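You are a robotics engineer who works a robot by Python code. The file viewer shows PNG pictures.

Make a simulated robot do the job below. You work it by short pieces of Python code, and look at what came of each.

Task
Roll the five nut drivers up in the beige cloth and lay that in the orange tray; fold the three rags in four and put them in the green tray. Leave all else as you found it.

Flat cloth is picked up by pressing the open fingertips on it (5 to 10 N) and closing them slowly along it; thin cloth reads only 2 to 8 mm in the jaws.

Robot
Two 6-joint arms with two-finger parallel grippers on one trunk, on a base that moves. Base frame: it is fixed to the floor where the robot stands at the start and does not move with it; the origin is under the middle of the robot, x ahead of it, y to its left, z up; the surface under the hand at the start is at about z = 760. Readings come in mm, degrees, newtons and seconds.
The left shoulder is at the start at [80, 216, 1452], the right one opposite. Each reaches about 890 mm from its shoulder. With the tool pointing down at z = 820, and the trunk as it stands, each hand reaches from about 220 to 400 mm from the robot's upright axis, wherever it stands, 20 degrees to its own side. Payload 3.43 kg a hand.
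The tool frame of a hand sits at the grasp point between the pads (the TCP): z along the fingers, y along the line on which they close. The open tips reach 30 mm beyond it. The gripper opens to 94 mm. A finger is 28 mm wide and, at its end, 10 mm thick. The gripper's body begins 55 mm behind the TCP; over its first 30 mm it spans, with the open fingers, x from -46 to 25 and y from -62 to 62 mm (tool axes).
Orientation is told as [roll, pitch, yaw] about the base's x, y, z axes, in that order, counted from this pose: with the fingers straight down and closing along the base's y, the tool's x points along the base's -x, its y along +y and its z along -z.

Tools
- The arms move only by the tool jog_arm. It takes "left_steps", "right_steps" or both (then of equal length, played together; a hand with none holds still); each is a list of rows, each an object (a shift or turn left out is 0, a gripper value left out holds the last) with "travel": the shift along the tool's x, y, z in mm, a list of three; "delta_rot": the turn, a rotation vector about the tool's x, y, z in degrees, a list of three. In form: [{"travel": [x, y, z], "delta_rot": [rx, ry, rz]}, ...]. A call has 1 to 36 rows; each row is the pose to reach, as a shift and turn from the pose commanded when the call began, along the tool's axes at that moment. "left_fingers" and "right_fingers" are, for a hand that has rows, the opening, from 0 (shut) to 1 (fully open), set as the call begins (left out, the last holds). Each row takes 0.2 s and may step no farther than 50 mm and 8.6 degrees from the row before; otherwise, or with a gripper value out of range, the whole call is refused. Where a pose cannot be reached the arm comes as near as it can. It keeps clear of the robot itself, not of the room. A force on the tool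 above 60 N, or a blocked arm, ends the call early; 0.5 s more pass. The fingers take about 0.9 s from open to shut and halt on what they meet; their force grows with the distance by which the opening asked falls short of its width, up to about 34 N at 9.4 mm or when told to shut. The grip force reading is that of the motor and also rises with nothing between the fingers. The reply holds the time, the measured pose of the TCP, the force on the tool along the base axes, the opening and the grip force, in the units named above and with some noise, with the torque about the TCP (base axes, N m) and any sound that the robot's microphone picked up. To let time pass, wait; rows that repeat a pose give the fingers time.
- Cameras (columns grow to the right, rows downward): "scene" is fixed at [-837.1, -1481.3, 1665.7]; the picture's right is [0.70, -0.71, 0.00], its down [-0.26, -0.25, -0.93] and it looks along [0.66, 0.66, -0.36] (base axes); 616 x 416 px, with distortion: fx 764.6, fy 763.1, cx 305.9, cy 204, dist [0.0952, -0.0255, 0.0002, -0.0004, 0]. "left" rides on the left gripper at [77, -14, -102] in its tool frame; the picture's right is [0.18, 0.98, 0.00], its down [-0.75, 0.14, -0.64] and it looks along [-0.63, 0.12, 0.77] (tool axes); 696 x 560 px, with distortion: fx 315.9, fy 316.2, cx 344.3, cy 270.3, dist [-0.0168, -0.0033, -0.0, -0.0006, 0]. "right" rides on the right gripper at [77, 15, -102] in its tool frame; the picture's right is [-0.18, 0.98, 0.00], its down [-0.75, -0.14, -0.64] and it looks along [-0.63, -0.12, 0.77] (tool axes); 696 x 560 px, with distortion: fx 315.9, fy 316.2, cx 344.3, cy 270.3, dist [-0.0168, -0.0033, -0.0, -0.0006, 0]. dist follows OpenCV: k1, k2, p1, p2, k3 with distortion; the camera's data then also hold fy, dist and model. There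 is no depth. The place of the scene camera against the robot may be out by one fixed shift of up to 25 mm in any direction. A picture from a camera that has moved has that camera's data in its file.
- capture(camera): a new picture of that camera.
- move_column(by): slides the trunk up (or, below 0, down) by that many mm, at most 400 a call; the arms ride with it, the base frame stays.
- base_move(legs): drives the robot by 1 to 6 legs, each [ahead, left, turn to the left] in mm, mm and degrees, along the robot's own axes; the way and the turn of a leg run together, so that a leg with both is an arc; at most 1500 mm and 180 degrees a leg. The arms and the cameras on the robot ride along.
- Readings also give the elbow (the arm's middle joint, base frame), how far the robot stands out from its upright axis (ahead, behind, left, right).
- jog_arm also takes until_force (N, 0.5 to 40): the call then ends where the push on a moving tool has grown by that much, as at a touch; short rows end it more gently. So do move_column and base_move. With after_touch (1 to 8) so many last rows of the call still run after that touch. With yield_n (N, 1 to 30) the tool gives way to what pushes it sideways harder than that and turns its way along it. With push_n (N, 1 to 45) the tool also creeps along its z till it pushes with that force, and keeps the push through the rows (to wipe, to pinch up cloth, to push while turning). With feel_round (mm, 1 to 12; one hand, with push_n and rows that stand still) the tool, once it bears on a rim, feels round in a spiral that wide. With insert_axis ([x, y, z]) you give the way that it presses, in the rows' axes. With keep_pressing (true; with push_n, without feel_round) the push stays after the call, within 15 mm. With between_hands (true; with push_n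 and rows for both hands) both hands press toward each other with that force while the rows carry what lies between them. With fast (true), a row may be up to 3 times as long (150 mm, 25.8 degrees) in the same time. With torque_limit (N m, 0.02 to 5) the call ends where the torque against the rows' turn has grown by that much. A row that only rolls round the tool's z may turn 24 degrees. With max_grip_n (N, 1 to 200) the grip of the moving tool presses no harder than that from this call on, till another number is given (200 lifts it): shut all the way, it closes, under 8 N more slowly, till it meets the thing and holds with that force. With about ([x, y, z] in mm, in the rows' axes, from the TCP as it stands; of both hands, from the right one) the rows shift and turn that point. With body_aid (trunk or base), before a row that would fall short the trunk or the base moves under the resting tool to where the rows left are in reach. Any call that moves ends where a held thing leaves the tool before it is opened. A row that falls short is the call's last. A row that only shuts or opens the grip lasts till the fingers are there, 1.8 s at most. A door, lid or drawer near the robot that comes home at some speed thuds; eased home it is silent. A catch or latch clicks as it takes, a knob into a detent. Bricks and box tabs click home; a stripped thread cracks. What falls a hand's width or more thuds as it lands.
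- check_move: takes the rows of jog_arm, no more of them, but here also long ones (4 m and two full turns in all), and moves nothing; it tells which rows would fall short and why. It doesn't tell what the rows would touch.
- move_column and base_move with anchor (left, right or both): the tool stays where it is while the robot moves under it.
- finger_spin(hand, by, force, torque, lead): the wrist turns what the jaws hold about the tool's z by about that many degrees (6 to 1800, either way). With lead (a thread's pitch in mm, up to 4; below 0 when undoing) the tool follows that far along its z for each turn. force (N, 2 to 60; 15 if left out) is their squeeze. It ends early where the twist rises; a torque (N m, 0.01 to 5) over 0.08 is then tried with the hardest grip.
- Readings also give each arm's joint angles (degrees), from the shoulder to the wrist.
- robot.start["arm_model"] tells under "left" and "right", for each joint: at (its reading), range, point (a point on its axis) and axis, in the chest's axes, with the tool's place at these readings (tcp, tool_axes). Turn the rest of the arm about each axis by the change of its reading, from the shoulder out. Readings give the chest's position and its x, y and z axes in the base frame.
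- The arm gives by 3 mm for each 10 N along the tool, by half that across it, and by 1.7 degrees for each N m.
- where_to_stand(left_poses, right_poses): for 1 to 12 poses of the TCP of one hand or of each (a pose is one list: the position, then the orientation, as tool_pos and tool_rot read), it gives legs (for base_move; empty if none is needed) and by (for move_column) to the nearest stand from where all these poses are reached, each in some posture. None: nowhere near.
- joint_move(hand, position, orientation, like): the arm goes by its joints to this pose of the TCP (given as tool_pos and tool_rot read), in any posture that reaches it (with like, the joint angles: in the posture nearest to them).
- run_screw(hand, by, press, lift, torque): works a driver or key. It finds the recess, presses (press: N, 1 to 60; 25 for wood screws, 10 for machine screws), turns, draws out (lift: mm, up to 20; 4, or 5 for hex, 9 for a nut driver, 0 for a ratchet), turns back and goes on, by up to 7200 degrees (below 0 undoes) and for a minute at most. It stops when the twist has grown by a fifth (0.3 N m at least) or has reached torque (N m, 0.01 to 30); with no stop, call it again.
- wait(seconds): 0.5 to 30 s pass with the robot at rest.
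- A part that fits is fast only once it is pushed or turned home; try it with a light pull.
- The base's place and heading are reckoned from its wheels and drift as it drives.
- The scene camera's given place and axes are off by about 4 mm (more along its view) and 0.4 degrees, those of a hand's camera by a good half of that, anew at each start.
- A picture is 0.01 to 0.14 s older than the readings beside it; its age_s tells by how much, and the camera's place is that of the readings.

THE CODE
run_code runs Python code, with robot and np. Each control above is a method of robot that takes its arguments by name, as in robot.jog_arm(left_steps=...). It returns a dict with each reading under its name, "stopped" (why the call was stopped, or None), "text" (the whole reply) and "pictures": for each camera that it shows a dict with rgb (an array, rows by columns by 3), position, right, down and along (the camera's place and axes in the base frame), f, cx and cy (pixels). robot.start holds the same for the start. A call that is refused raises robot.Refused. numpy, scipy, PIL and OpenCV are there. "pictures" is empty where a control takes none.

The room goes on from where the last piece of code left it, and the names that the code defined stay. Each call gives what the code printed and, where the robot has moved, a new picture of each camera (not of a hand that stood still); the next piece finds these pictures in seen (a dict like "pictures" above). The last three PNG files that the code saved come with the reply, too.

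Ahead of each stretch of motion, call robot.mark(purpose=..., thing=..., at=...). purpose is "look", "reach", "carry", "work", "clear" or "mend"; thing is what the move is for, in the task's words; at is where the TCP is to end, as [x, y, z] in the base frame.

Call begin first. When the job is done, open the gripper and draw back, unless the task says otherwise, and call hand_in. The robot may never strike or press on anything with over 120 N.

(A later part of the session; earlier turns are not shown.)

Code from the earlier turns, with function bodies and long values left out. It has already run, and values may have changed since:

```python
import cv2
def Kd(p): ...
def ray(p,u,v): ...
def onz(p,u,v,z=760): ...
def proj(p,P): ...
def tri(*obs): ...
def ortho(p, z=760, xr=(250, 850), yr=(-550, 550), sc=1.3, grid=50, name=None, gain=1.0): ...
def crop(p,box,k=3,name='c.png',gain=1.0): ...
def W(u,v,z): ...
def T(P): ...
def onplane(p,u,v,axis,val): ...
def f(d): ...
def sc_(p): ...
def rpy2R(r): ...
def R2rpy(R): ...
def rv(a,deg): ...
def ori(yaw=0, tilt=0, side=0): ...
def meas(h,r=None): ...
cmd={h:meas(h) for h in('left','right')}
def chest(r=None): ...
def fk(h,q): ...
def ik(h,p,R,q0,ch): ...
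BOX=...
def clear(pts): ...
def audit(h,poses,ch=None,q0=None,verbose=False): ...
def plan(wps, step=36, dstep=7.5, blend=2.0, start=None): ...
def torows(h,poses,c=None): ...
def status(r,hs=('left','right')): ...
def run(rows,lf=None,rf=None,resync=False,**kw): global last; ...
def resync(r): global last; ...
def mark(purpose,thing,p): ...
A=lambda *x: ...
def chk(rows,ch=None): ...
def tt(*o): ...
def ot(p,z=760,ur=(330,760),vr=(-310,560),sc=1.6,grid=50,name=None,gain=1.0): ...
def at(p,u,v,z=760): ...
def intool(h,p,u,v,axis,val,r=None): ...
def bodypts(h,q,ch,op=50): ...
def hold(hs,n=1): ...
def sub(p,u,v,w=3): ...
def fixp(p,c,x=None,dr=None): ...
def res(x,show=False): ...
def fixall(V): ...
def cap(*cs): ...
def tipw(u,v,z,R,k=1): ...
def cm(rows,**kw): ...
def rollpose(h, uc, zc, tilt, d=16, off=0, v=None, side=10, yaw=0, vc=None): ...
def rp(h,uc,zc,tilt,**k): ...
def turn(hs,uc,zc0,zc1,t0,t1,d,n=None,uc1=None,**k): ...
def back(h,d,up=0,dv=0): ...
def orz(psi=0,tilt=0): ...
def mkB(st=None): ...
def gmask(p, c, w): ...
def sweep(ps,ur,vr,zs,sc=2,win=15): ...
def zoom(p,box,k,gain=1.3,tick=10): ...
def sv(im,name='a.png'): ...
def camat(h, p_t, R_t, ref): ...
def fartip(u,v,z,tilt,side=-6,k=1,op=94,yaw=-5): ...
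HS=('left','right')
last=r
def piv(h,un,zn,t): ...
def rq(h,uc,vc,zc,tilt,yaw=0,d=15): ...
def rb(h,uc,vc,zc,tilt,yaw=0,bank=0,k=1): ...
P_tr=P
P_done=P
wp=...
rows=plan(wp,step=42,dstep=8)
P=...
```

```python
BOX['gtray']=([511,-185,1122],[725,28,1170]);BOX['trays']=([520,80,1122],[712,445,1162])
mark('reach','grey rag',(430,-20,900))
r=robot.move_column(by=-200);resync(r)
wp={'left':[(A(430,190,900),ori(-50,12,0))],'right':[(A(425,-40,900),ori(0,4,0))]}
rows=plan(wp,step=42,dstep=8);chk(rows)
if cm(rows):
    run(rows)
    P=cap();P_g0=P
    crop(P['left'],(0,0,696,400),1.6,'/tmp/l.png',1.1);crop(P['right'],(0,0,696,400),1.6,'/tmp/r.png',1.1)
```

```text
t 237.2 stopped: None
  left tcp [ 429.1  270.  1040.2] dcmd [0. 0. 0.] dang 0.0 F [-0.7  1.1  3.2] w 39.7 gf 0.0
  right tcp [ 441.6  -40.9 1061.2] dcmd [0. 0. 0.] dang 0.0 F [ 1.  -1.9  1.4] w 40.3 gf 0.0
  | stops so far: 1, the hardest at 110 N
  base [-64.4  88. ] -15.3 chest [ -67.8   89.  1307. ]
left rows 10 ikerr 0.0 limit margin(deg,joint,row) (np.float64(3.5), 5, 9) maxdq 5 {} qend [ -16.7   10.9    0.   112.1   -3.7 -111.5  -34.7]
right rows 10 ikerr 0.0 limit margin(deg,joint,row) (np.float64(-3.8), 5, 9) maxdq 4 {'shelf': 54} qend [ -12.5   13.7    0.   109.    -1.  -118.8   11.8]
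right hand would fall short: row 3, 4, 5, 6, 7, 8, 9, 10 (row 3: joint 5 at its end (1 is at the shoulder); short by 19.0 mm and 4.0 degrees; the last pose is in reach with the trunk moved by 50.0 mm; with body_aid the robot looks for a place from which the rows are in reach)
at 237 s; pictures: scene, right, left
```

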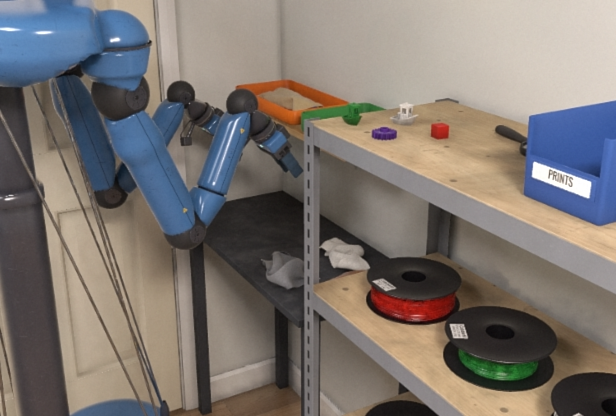

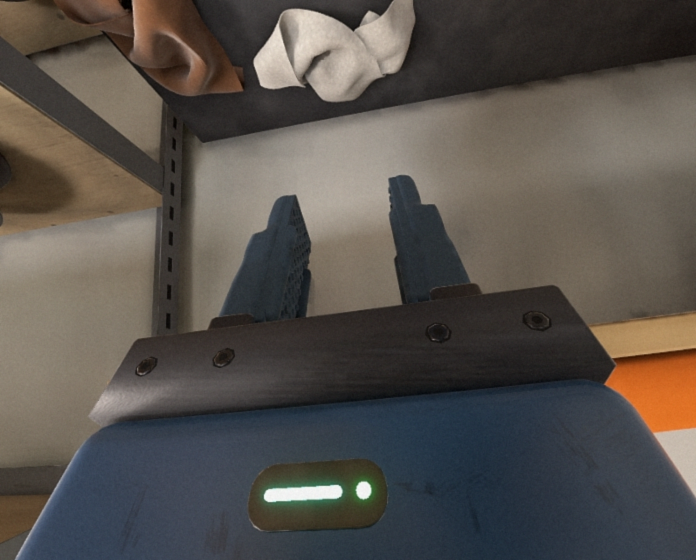

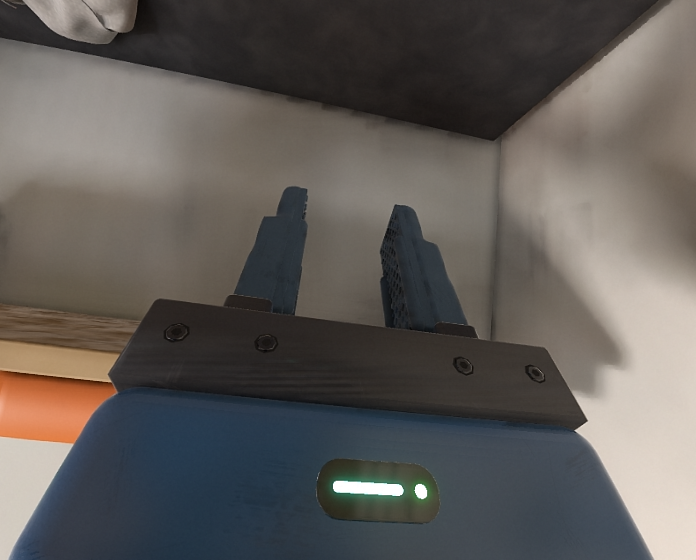

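```python
P_w0=cap()
wp={'left':[(A(430,230,960),ori(-25,27,0)),(A(430,190,885),ori(-55,13,0))],'right':[(A(425,-40,965),ori(0,24,0)),(A(410,-40,880),ori(0,9,0))]}
rows=plan(wp,step=42,dstep=8);chk(rows)
if cm(rows):
    run(rows)
    P=cap();P_g0=P
    crop(P['left'],(0,0,696,400),1.6,'/tmp/l.png',1.1);crop(P['right'],(0,0,696,400),1.6,'/tmp/r.png',1.1)
```

```text
left rows 10 ikerr 0.0 limit margin(deg,joint,row) (np.float64(7.0), 5, 9) maxdq 6 {} qend [ -16.9    9.4    0.   111.    -4.  -108.   -39.5]
right rows 10 ikerr 0.0 limit margin(deg,joint,row) (np.float64(0.1), 5, 0) maxdq 3 {'shelf': 60} qend [ -13.6    7.6    0.   112.9   -2.2 -111.8   12.4]
every row is in reach
t 239.8 stopped: None
  left tcp [429.9 190.2 883.4] dcmd [-0.1  0.2 -1.6] dang 0.4 F [-1.2  1.8  2.6] w 39.7 gf 0.1
  right tcp [409.9 -40.2 879.3] dcmd [-0.1 -0.2 -0.7] dang 0.2 F [ 0.1 -2.3  1.1] w 40.3 gf 0.0
  | left joints allow a turn about the tool's z of: [130.0, -210.0] / right joints allow a turn about the tool's z of: [160.0, -180.0] / stops so far: 1, the hardest at 110 N
at 240 s; pictures: scene, right, left, l.png, r.png
```

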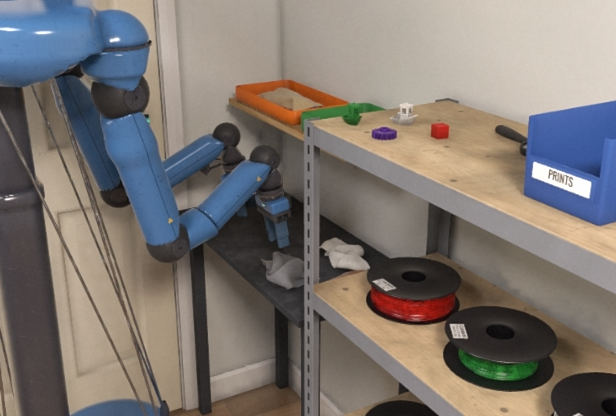

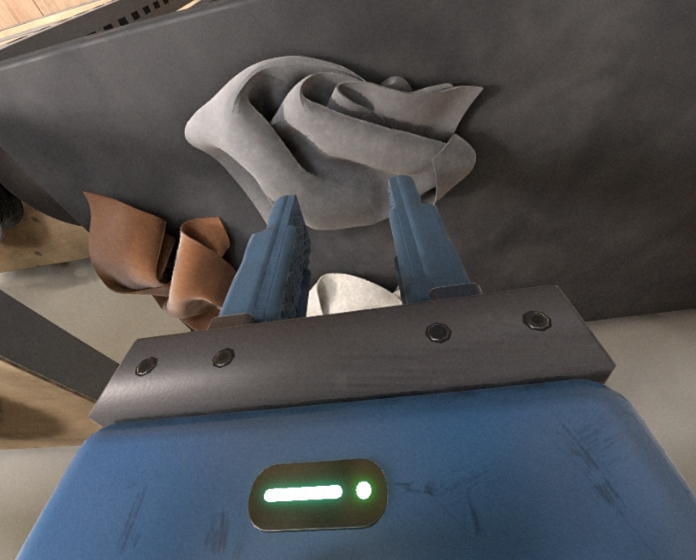

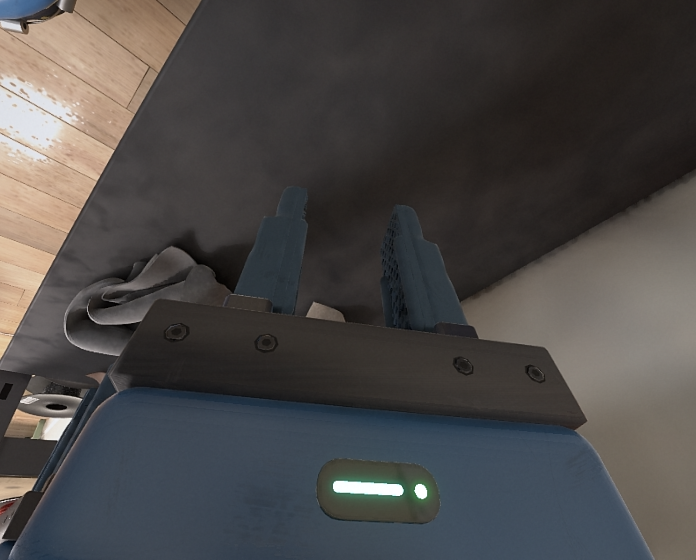

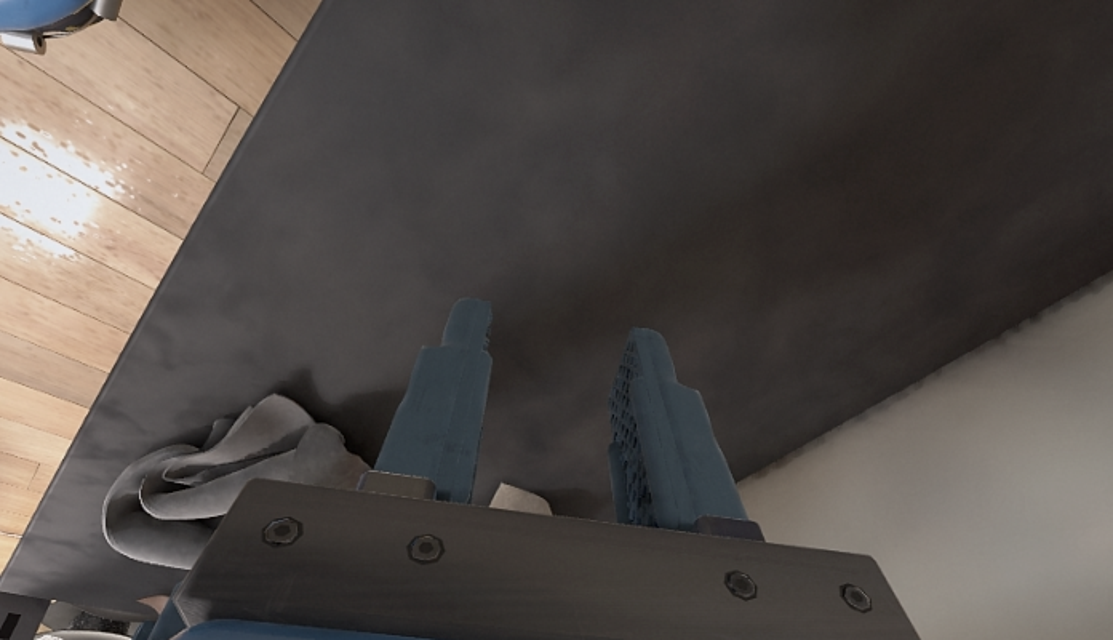

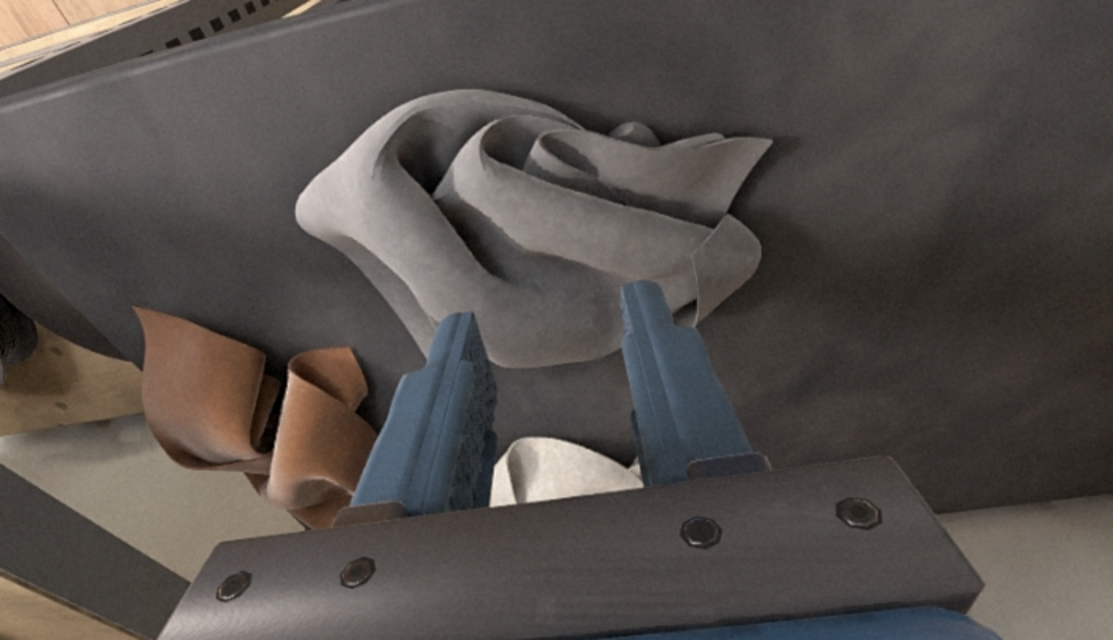

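```python
sv(zoom(P['right'],(290,50,510,240),5,1.2),'/tmp/r.png')
sv(zoom(P['left'],(50,225,250,365),5,1.6),'/tmp/l.png')
sv(zoom(P_tr['left'],(60,165,170,270),9,1.3),'/tmp/c.png')
```

```text
at 240 s; pictures: r.png, l.png, c.png
```

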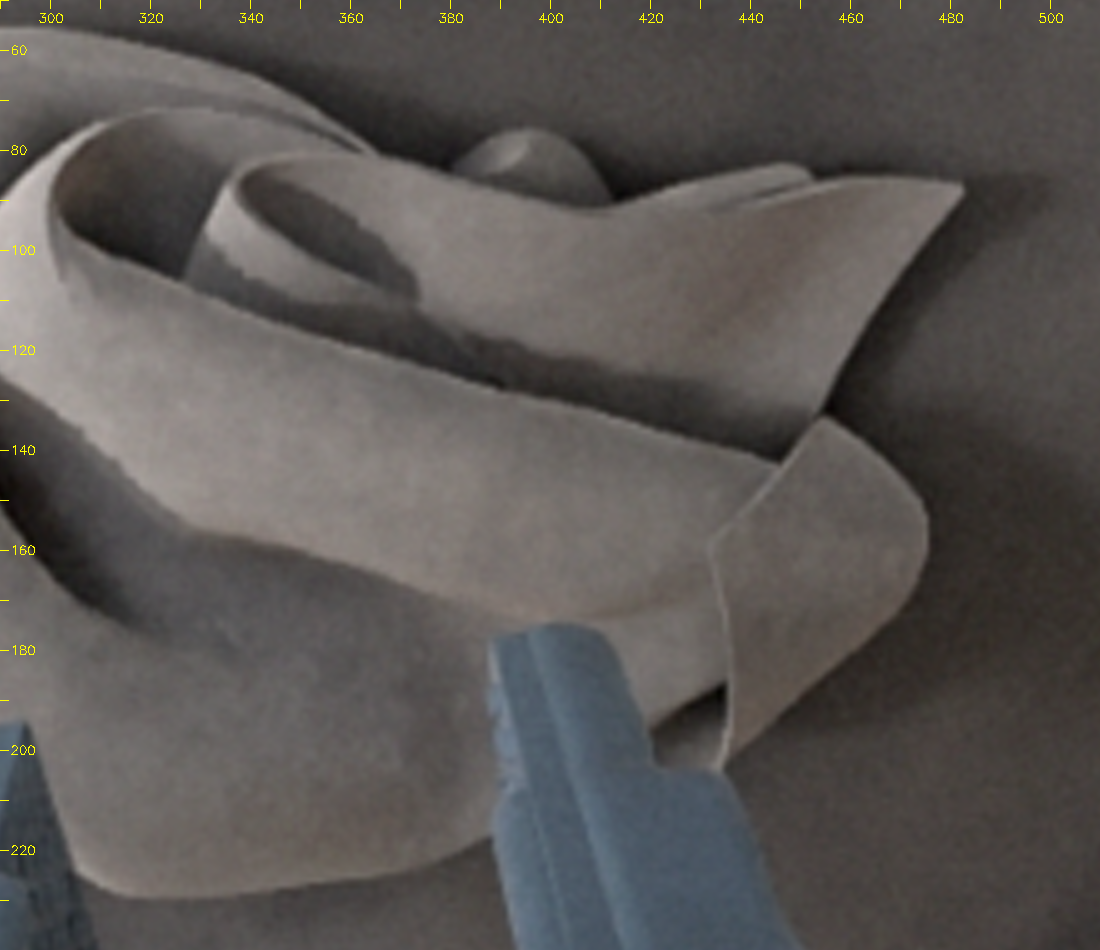

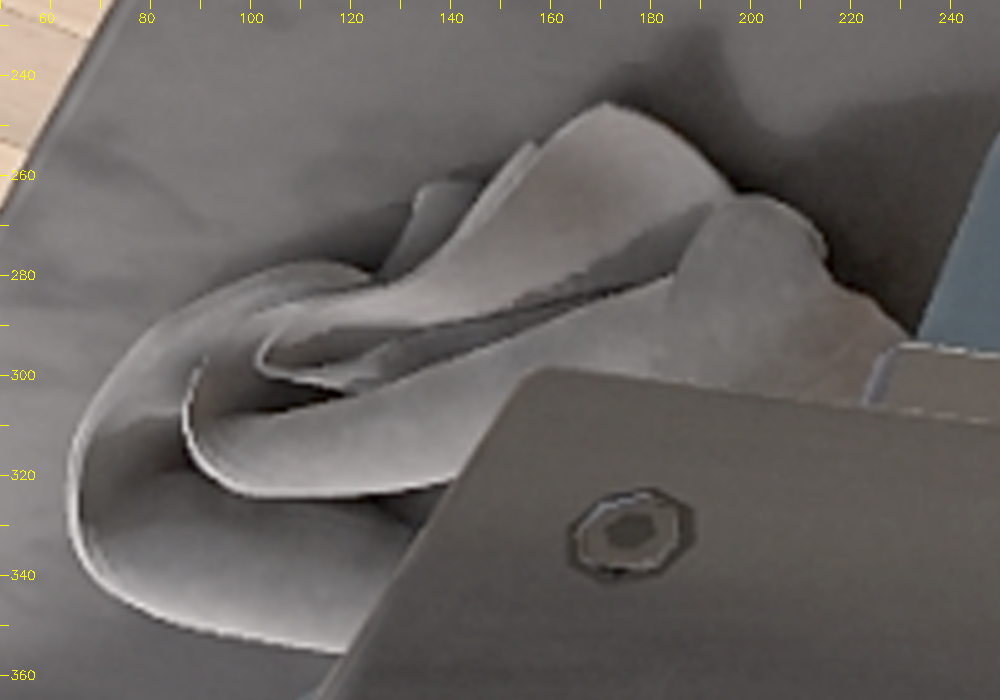

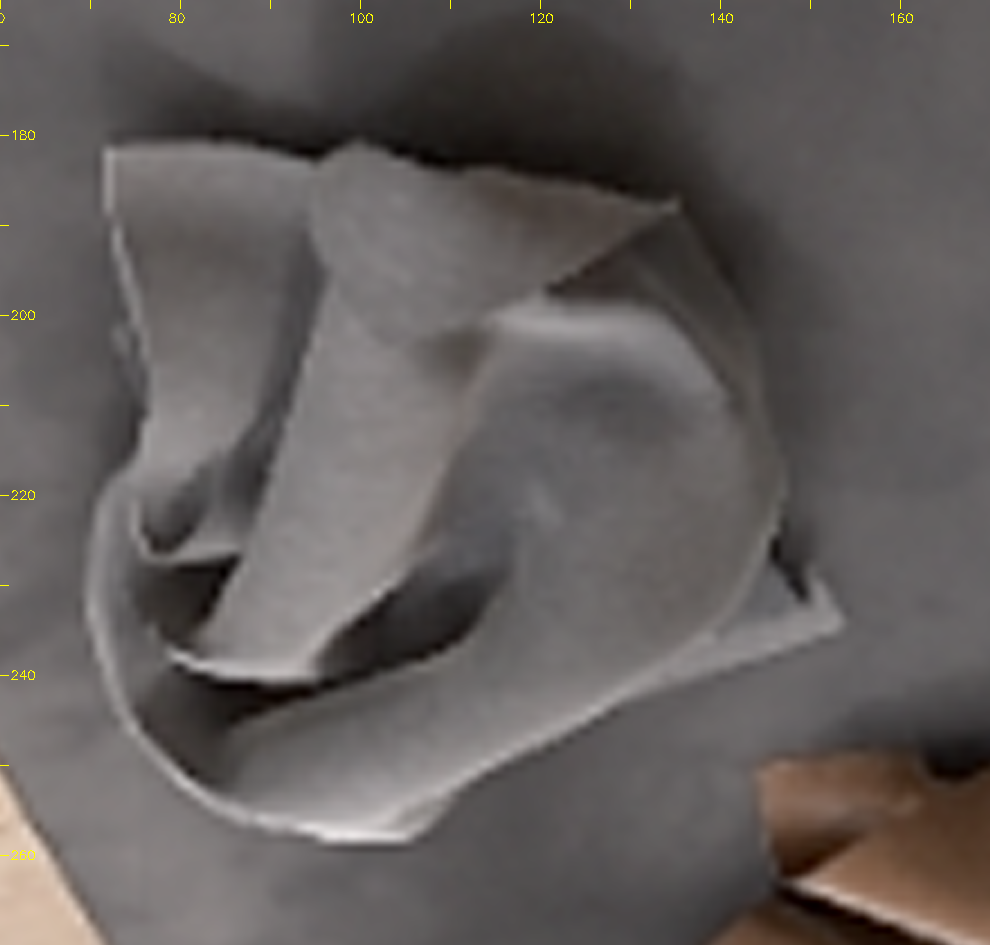

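```python
R_,L_,H_=P['right'],P['left'],P_tr['left']
print('A',tt((R_,482.5,87),(L_,171,245.5),(H_,72,181.5)),tt((R_,482.5,87),(L_,171,245.5)))
print('B?',tt((R_,432,159),(H_,101,202)),'flap',tt((R_,454,133),(H_,95,188)))
print('under fold',tt((R_,451,84),(L_,156,253.5)))
def edge_tri(p1,pts1,p2,poly2):
    # match points of an edge in p1 to a polyline in p2 along the epipolar line
    poly2=np.array(poly2,float);dense=np.vstack([np.linspace(poly2[i],poly2[i+1],30) for i in range(len(poly2)-1)])
    out=[]
    for a in pts1:
        best=min(((sum(e),X) for X,e in (tt((p1,*a),(p2,*b)) for b in dense)),key=lambda t:t[0])
        out.append((best[1],round(best[0],1)))
    return out
print('far edge',edge_tri(R_,[(474,97),(466,110),(458,124)],L_,[(171,245.5),(181,249),(190,256),(197,264)]))
print('near edge',edge_tri(R_,[(468,85.5),(452,88),(436,92),(412,92)],L_,[(171,245.5),(162,251),(152,261),(143,271),(134,279),(120,282)]))
ot(R_,775,(340,560),(-160,100),4,20,'/tmp/r.png',1.2)
```

```text
A (array([402.5,  44.2, 771.3]), [2.6, 0.8, 0.6]) (array([402.1,  44.5, 771.3]), [1.8, 1.2])
B? (array([428.8,  11.7, 791.4]), [0.7, 0.3]) flap (array([426.5,  28.3, 773.8]), [3.2, 1.4])
under fold (array([397.6,  26.8, 769.1]), [1.5, 1.0])
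far edge [(array([407.3,  41.2, 768.1]), 0.2), (array([415.5,  37.9, 765.4]), 0.0), (array([423.9,  33.7, 764.7]), 0.2)]
near edge [(array([385.5,  25.6, 803.9]), 0.2), (array([387.3,  19.5, 798.5]), 0.2), (array([404.5,  21. , 756.8]), 0.0), (array([390.6,   1.8, 784.9]), 0.1)]
at 240 s; pictures: r.png
```

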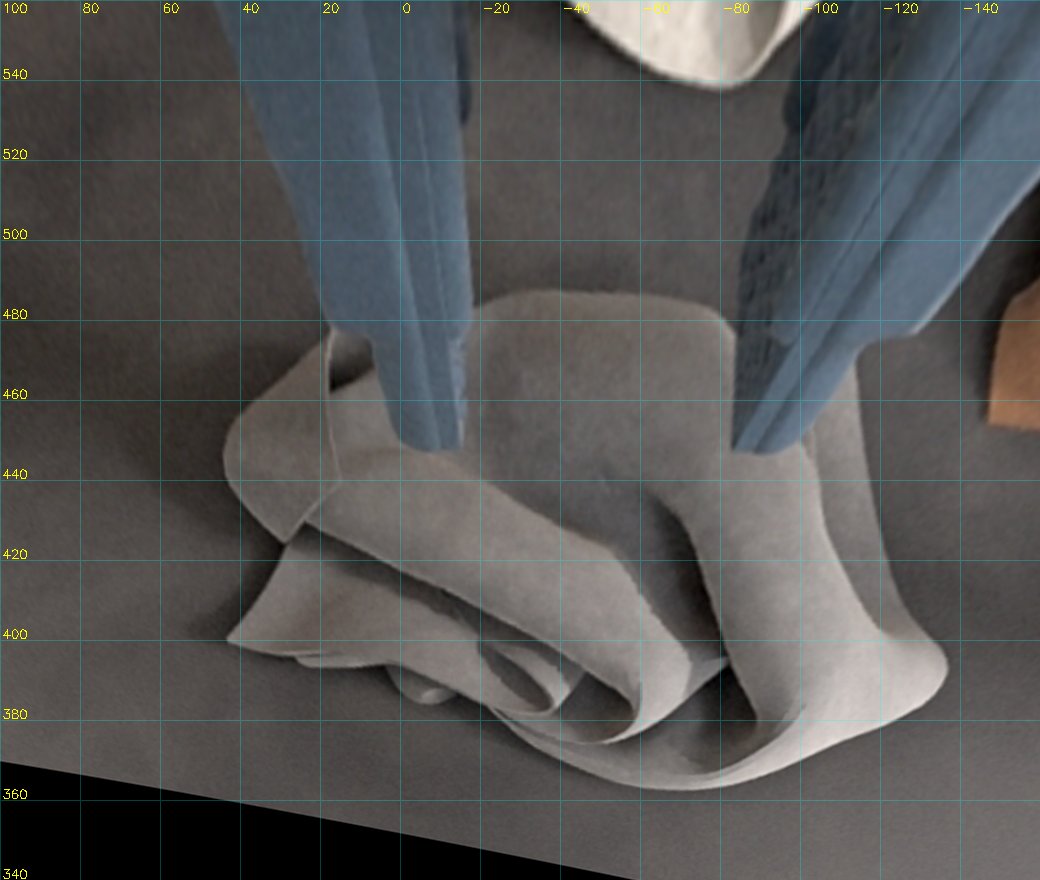

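```python
bis=A(0.44,-0.9,0);cA=A(402.3,44.3,0)+2*bis
RA=orz(-64,0)
wp={'left':[tipw(415,110,830,orz(-62,6)),tipw(cA[0],cA[1],795,RA,.7)],'right':[(A(415,-110,880),ori(30,10,0)),(A(425,-130,872),ori(60,10,0))]}
rows=plan(wp,step=40,dstep=8);chk(rows);chk({'left':[tipw(cA[0],cA[1],762,RA)[:2]]})
if cm(rows):
    mark('reach','grey rag',(cA[0],cA[1],792))
    run(rows,lf=34)
    P=cap();P_g1=P
    crop(P['left'],(150,50,550,350),2.8,'/tmp/l.png',1.3);crop(P['right'],(0,0,696,400),1.6,'/tmp/r.png',1.1)
```

```text
left rows 10 ikerr 0.0 limit margin(deg,joint,row) (np.float64(5.2), 5, 3) maxdq 4 {} qend [ -33.6   19.3    0.    86.9    0.  -106.2  -30.1]
right rows 10 ikerr 0.0 limit margin(deg,joint,row) (np.float64(3.2), 5, 0) maxdq 10 {} qend [   0.2    7.3    0.   111.7    0.1 -109.   -60.4]
left rows 1 ikerr 0.0 limit margin(deg,joint,row) (np.float64(14.5), 5, 0) maxdq 29 {} qend [ -33.6   18.6    0.    81.9   -0.  -100.5  -30.1]
every row is in reach
t 242.4 stopped: None
  left tcp [403.   43.2 823.3] dcmd [-0.2  0.7 -1.7] dang 0.3 F [-0.9  1.   2.9] w 33.6 gf 0.1
  right tcp [ 425.  -130.4  871.3] dcmd [ 0.  -0.4 -0.7] dang 0.3 F [0.3 0.4 0.7] w 40.3 gf 0.1
  | left joints allow a turn about the tool's z of: [140.0, -200.0] / right joints allow a turn about the tool's z of: [230.0, -110.0] / stops so far: 1, the hardest at 110 N
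at 242 s; pictures: scene, right, left, l.png, r.png
```

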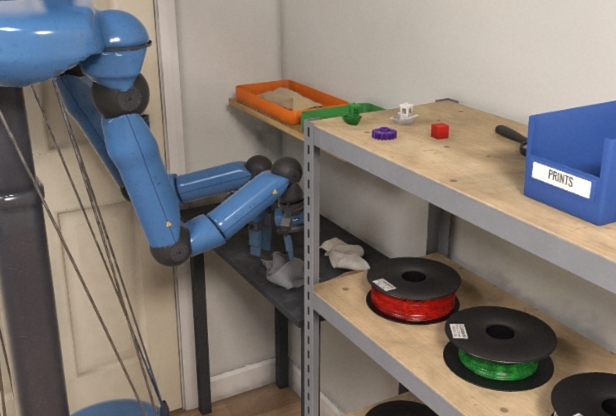

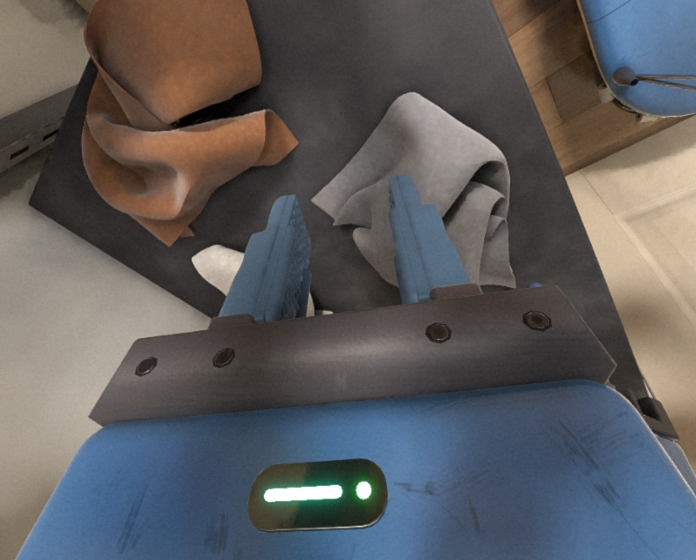

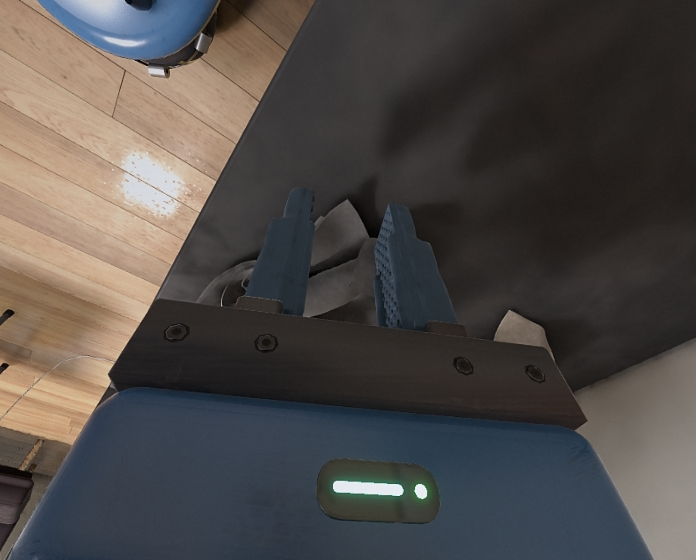

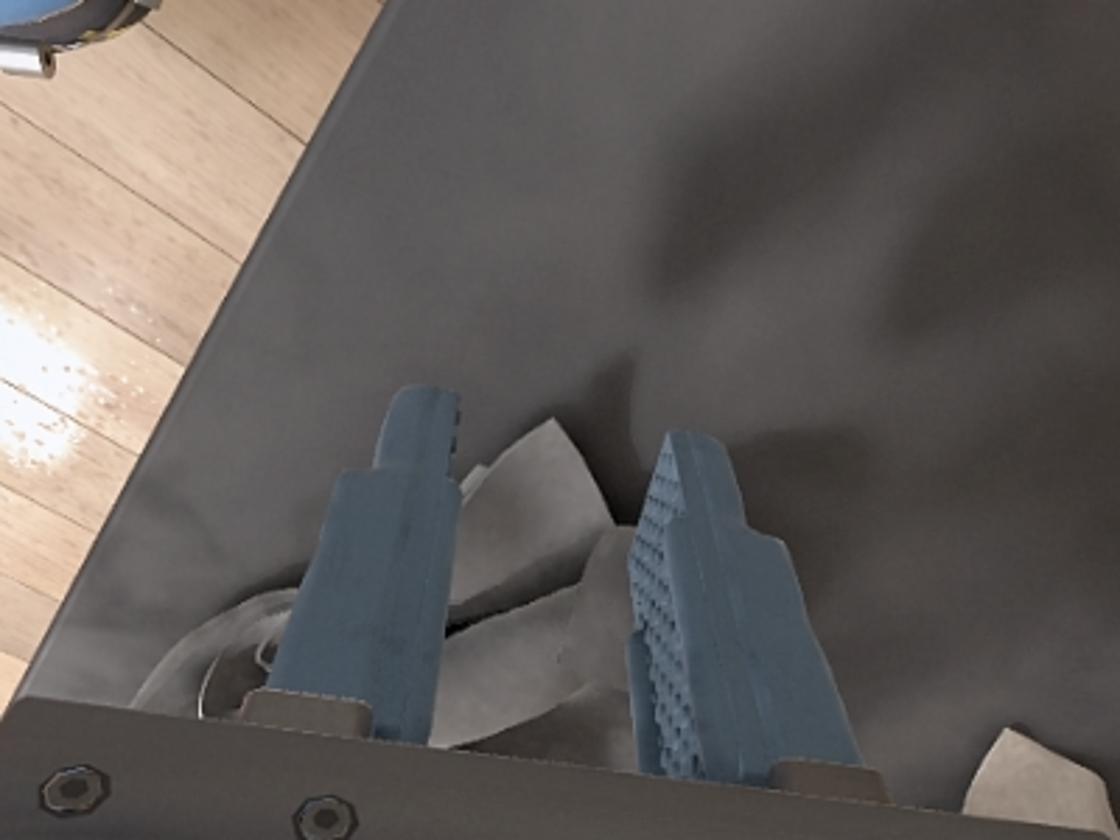

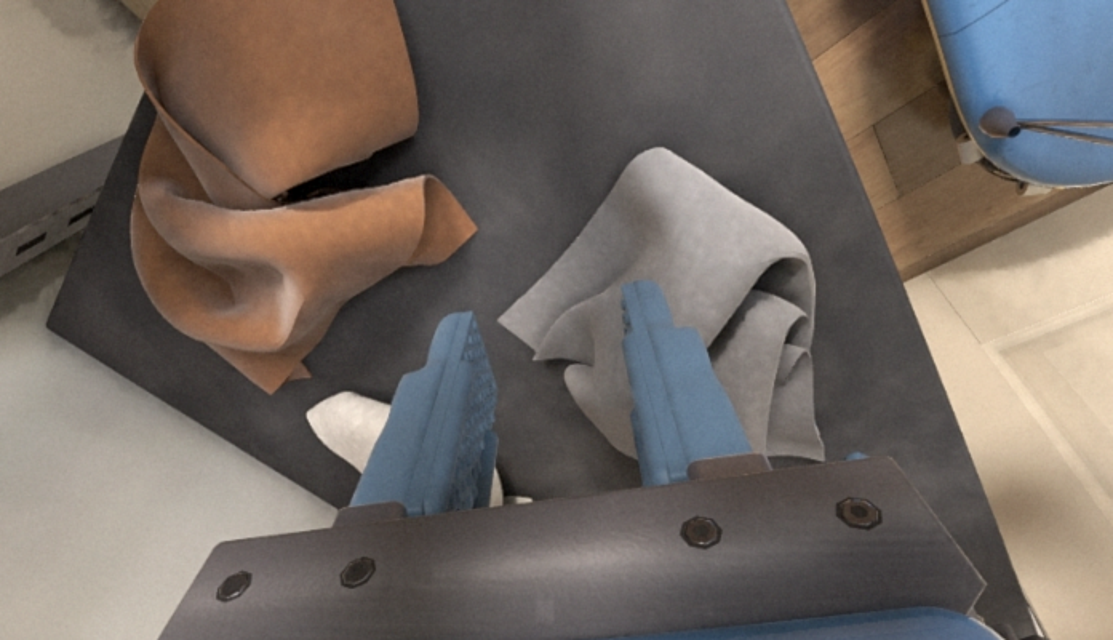

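```python
def pj(p,X): return proj(p,np.array([W(*x) for x in np.atleast_2d(X)]))
def foot(p,c,R,op,box,k=6,gain=1.4,name='/tmp/f.png',extra=()):
    im=zoom(p,box,k,gain)
    for s in(-1,1):
        X=[c+R[:,0]*a+R[:,1]*s*(op/2+b) for a,b in[(-14,0),(14,0),(14,10),(-14,10)]]
        cv2.polylines(im,[np.int32((pj(p,X)-box[:2])*k)],True,(0,255,0),1)
    X=[c+R[:,0]*a+R[:,1]*b for a,b in[(-14,-op/2),(-14,op/2),(14,op/2),(14,-op/2)]]
    cv2.polylines(im,[np.int32((pj(p,X)-box[:2])*k)],True,(255,80,80),1)
    for x in extra: cv2.circle(im,tuple(np.int32((pj(p,x)[0]-box[:2])*k).tolist()),4,(0,255,255),1)
    sv(im,name)
print('A',tt((P['left'],347.5,199.3),(P_g0['right'],482.5,87)),'fold',tt((P['left'],321,216),(P_g0['right'],451,84)))
foot(P['left'],A(403.5,41.5,767),RA,34,(280,150,420,270),7)
```

```text
A (array([402.8,  44.9, 770.1]), [2.0, 2.1]) fold (array([397.7,  26.8, 768.8]), [1.3, 1.5])
at 242 s; pictures: f.png
```

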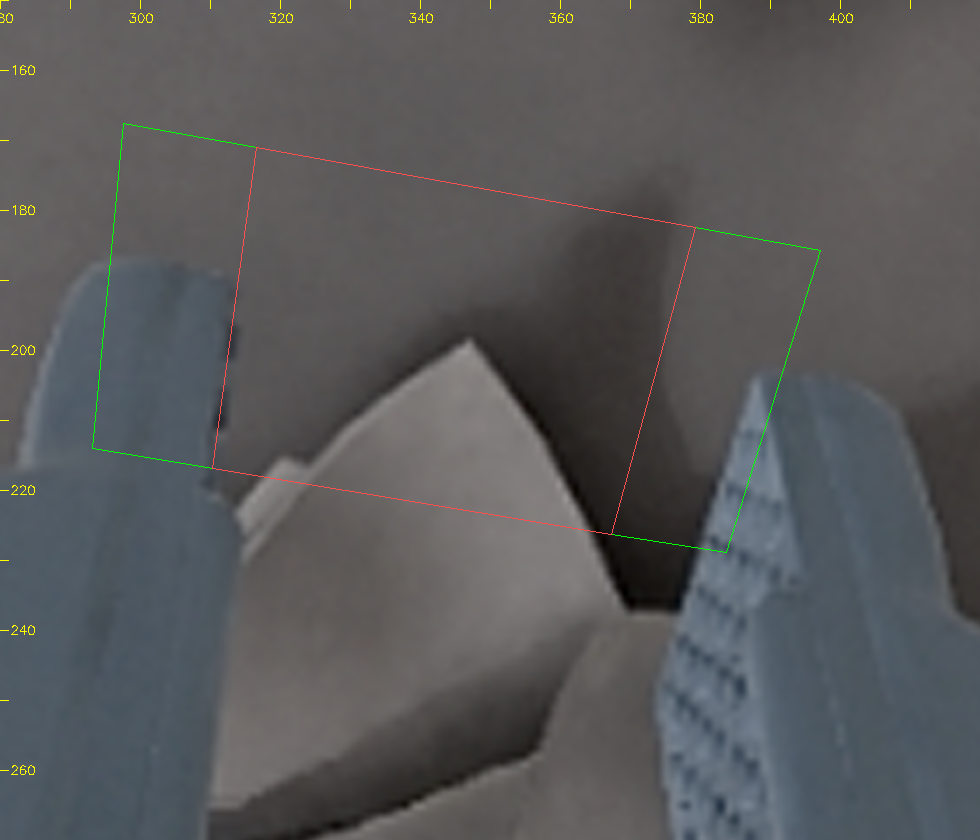

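```python
c=A(403.5,41.3,0)
run({'left':[tipw(c[0],c[1],z,RA)[:2] for z in (782,772,766,763,762)]},until_force=7)
run(hold(['left'],5),lf=0,max_grip_n=26)
P=cap()
crop(P['left'],(200,100,500,330),3.6,'/tmp/l.png',1.4)
```

```text
t 244.3 stopped: None
  left tcp [403.   41.7 790.1] dcmd [-0.5  0.4 -1.9] dang 0.2 F [-1.7 -0.2  4.1] w 33.6 gf 0.1
  | left joints allow a turn about the tool's z of: [140.0, -200.0] / stops so far: 1, the hardest at 110 N
t 246.4 stopped: None
  left tcp [403.1  42.2 790.1] dcmd [-0.4  0.9 -1.9] dang 0.1 F [-1.4 -0.3  3. ] w 2.0 gf 34.2
  | left joints allow a turn about the tool's z of: [140.0, -200.0] / stops so far: 1, the hardest at 110 N
at 246 s; pictures: scene, left, l.png
```

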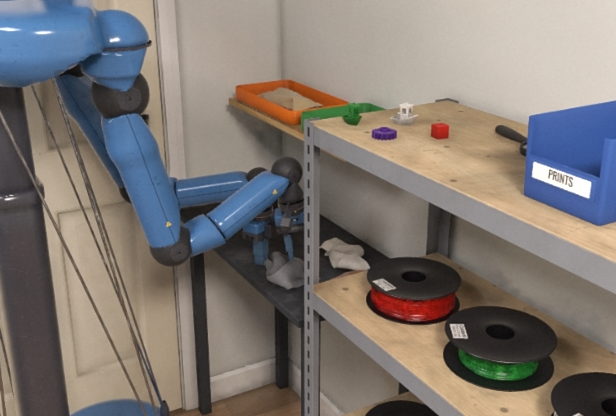

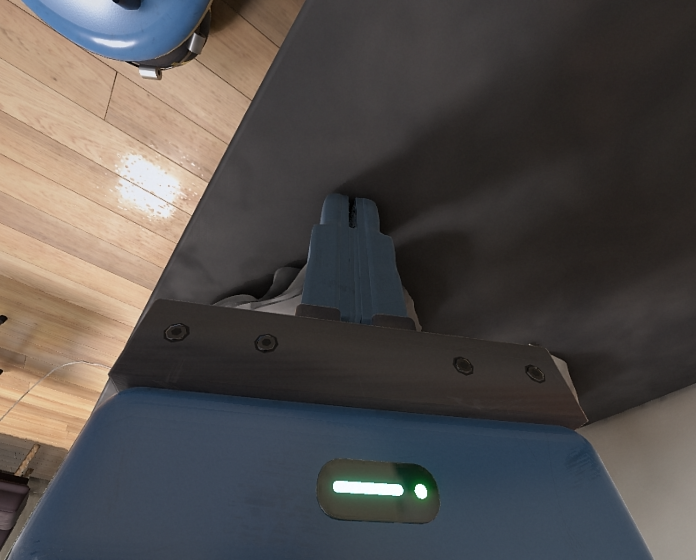

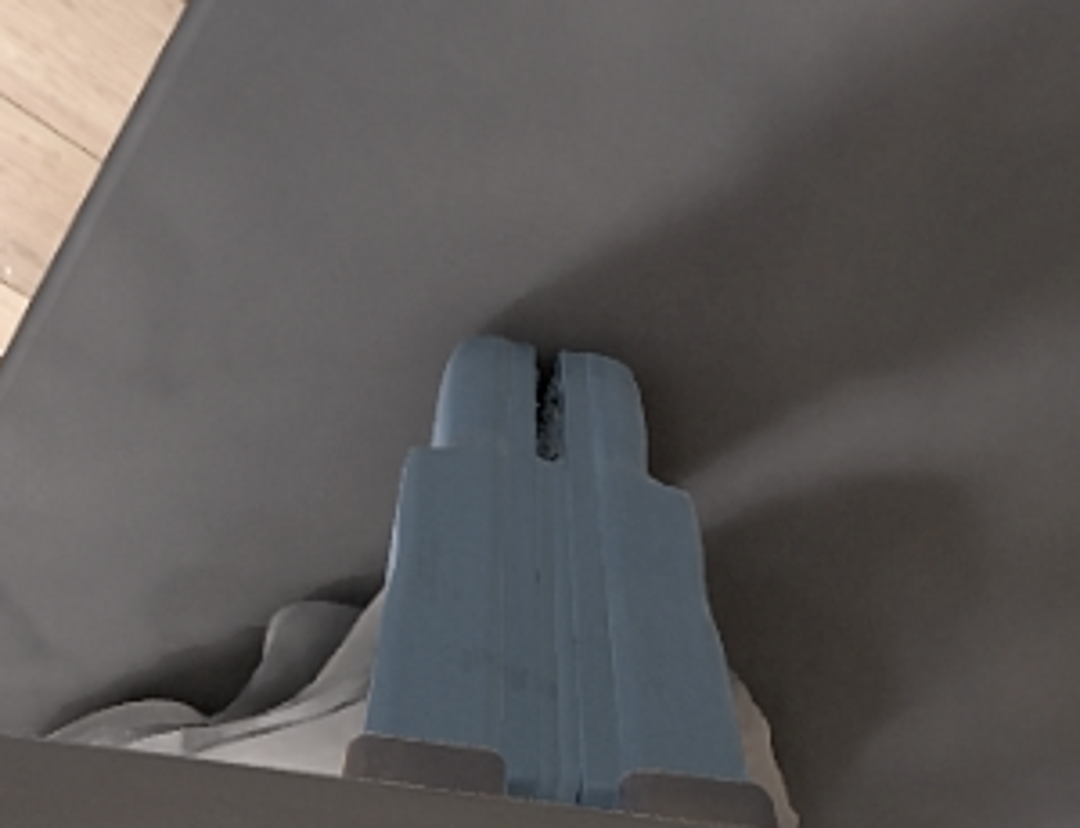

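```python
wp={'left':[tipw(405,55,800,orz(-62,4),.7),tipw(412,130,920,ori(-55,28,0)),tipw(420,185,1100,ori(-50,58,0))],
    'right':[(A(420,-135,880),ori(60,12,5)),(A(400,-120,895),orz(62,32)),(A(375,-60,900),orz(66,58))]}
rows=plan(wp,step=38,dstep=8);chk(rows)
if cm(rows):
    mark('work','grey rag',rows['left'][-1][0])
    run(rows)
    P=cap();P_g2=P
    crop(P['scene'],(180,90,340,290),5,'/tmp/s.png',1.2);crop(P['left'],(0,0,696,400),1.6,'/tmp/l.png',1.2);crop(P['right'],(0,0,696,400),1.6,'/tmp/r.png',1.2)
```

```text
left rows 12 ikerr 0.0 limit margin(deg,joint,row) (np.float64(-2.6), 3, 11) maxdq 10 {} qend [ -29.6    6.     0.   149.6  -25.4 -100.3  -37.9]
right rows 12 ikerr 0.0 limit margin(deg,joint,row) (np.float64(6.0), 5, 0) maxdq 7 {'rack': 38} qend [ 17.1  -6.7   0.  115.3  57.7 -94.4 -70.8]
left hand would fall short: row 11, 12 (row 11: joint 3 at its end (1 is at the shoulder); short by 15.0 mm and 3.0 degrees; the last pose is in reach with the trunk moved by 50.0 mm; with body_aid the robot looks for a place from which the rows are in reach)
at 246 s; pictures: scene
```

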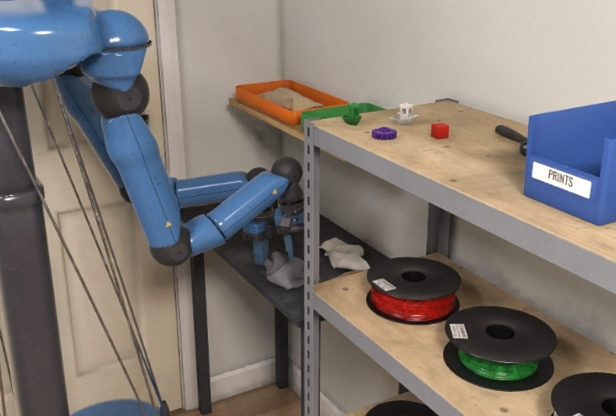

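```python
p,R,PP=fk('left',np.array(last['left_joint angles']));print([round(np.linalg.norm(PP[i+1]-PP[i])) for i in range(6)],np.linalg.norm(p-PP[5]),np.linalg.norm(PP[5]-PP[1]),PP[1])
def chz(z,du=0):
    c=chest();return (A(c[0][0]+du,c[0][1],z),c[1])
for cz in (1400,1440):
    print(cz)
    for h,ps in [('left',[tipw(430,185,1100,ori(-50,55,0))]),('left',[tipw(440,300,1100,ori(-50,60,0))]),('left',[tipw(600,300,880,ori(-45,50,0))]),('left',[tipw(400,300,765,ori(-45,10,0))]),('right',[tipw(565,40,760,ori(0,15,0))]),('right',[tipw(470,160,760,ori(0,5,0))]),('right',[tipw(620,-150,760,ori(0,20,0))])]:
        audit(h,[x[:2] for x in ps],chz(cz))
```

```text
[102, 109, 256, 108, 216, 70] 205.00005811316353 563.8199061670864 [ 79.7 215.6   0.2]
1400
left rows 1 ikerr 0.0 limit margin(deg,joint,row) (np.float64(6.6), 3, 0) maxdq 59 {} qend [-27.7  -5.3   0.  140.4 -22.7 -84.  -30.5]
left rows 1 ikerr 0.0 limit margin(deg,joint,row) (np.float64(3.9), 3, 0) maxdq 61 {} qend [ -0.8 -12.4   0.  143.1  -1.  -70.7 -49.1]
left rows 1 ikerr 0.0 limit margin(deg,joint,row) (np.float64(61.2), 3, 0) maxdq 56 {} qend [ -0.3   8.1   0.   85.8  -0.7 -43.8 -44.1]
left rows 1 ikerr 0.0 limit margin(deg,joint,row) (np.float64(35.7), 5, 0) maxdq 33 {} qend [ -0.4  -1.3   0.   90.6  -0.1 -79.3 -44.3]
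right rows 1 ikerr 0.0 limit margin(deg,joint,row) (np.float64(37.9), 3, 0) maxdq 81 {} qend [-19.   32.9   0.   39.9  -5.6 -58.7  21. ]
right rows 1 ikerr 0.0 limit margin(deg,joint,row) (np.float64(39.1), 3, 0) maxdq 95 {} qend [-33.5  33.    0.   41.1  -2.9 -70.   34.1]
right rows 1 ikerr 0.0 limit margin(deg,joint,row) (np.float64(29.1), 3, 0) maxdq 80 {'shelf': 58} qend [  2.2  37.    0.   31.1   1.1 -48.2  -3.1]
1440
left rows 1 ikerr 0.0 limit margin(deg,joint,row) (np.float64(11.1), 3, 0) maxdq 54 {} qend [-27.7  -9.6   0.  135.9 -23.3 -75.9 -27. ]
left rows 1 ikerr 0.0 limit margin(deg,joint,row) (np.float64(9.0), 3, 0) maxdq 56 {} qend [ -0.8 -16.3   0.  138.   -1.1 -61.7 -48.9]
left rows 1 ikerr 0.0 limit margin(deg,joint,row) (np.float64(69.4), 3, 0) maxdq 64 {} qend [ -0.3   8.8   0.   77.6  -0.8 -36.4 -44. ]
left rows 1 ikerr 0.0 limit margin(deg,joint,row) (np.float64(43.1), 5, 0) maxdq 33 {} qend [ -0.4  -0.    0.   81.9  -0.1 -71.9 -44.3]
right rows 1 ikerr 5.3 limit margin(deg,joint,row) (np.float64(10.5), 3, 0) maxdq 99 {'shelf': 55} qend [-18.9  42.9   0.   12.5  -7.2 -40.6  23.5]
right rows 1 ikerr 3.3 limit margin(deg,joint,row) (np.float64(10.5), 3, 0) maxdq 99 {} qend [-33.5  43.6   0.   12.5  -3.5 -51.4  35.3]
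right rows 1 ikerr 14.9 limit margin(deg,joint,row) (np.float64(10.5), 3, 0) maxdq 99 {'shelf': 42, 'brR': 56} qend [  2.2  42.7   0.   12.5   1.4 -33.5  -3.5]
at 246 s; pictures: none, as the robot has not moved
```

```python
mark('work','grey rag',(405,185,1115))
r=robot.move_column(by=93);resync(r)
wp={'left':[tipw(410,110,930,ori(-58,20,0)),tipw(425,190,1100,ori(-50,55,0))],
    'right':[(A(405,-120,945),orz(62,30)),(A(375,-60,910),orz(62,58))]}
rows=plan(wp,step=38,dstep=8);chk(rows)
if cm(rows):
    run(rows)
    P=cap();P_g2=P
    crop(P['scene'],(180,90,340,290),5,'/tmp/s.png',1.2);crop(P['left'],(0,0,696,400),1.6,'/tmp/l.png',1.2);crop(P['right'],(0,0,696,400),1.6,'/tmp/r.png',1.2)
```

```text
t 248.1 stopped: None
  left tcp [403.3  41.6 882.4] dcmd [0. 0. 0.] dang 0.0 F [-1.4  0.3  0.9] w 2.0 gf 34.2
  right tcp [ 425.7 -130.5  964. ] dcmd [0. 0. 0.] dang 0.0 F [ 0.2 -1.4 -0.2] w 40.3 gf 0.1
  | stops so far: 1, the hardest at 110 N
  base [-64.4  88. ] -15.3 chest [ -67.2   88.8 1400.2]
left rows 11 ikerr 0.0 limit margin(deg,joint,row) (np.float64(5.5), 3, 10) maxdq 8 {} qend [-27.3  -6.4   0.  141.5 -22.4 -83.9 -30.8]
right rows 11 ikerr 0.0 limit margin(deg,joint,row) (np.float64(6.5), 5, 0) maxdq 8 {'shelf': 41, 'rack': 43, 'gtray': 54} qend [ 16.8  -9.7   0.  103.1  57.1 -82.6 -81.3]
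every row is in reach
t 251.3 stopped: None
  left tcp [ 399.8  189.5 1118.4] dcmd [-0.7 -0.5  1.2] dang 0.3 F [-0.   0.9  0.8] w 2.0 gf 34.1
  right tcp [375.6 -59.7 910.8] dcmd [0.6 0.3 0.8] dang 0.5 F [-2.3 -0.6  1.6] w 40.3 gf 0.1
  | left joints allow a turn about the tool's z of: [140.0, -200.0] / right joints allow a turn about the tool's z of: [250.0, -90.0] / stops so far: 1, the hardest at 110 N
at 251 s; pictures: scene, right, left, s.png, l.png, r.png
```

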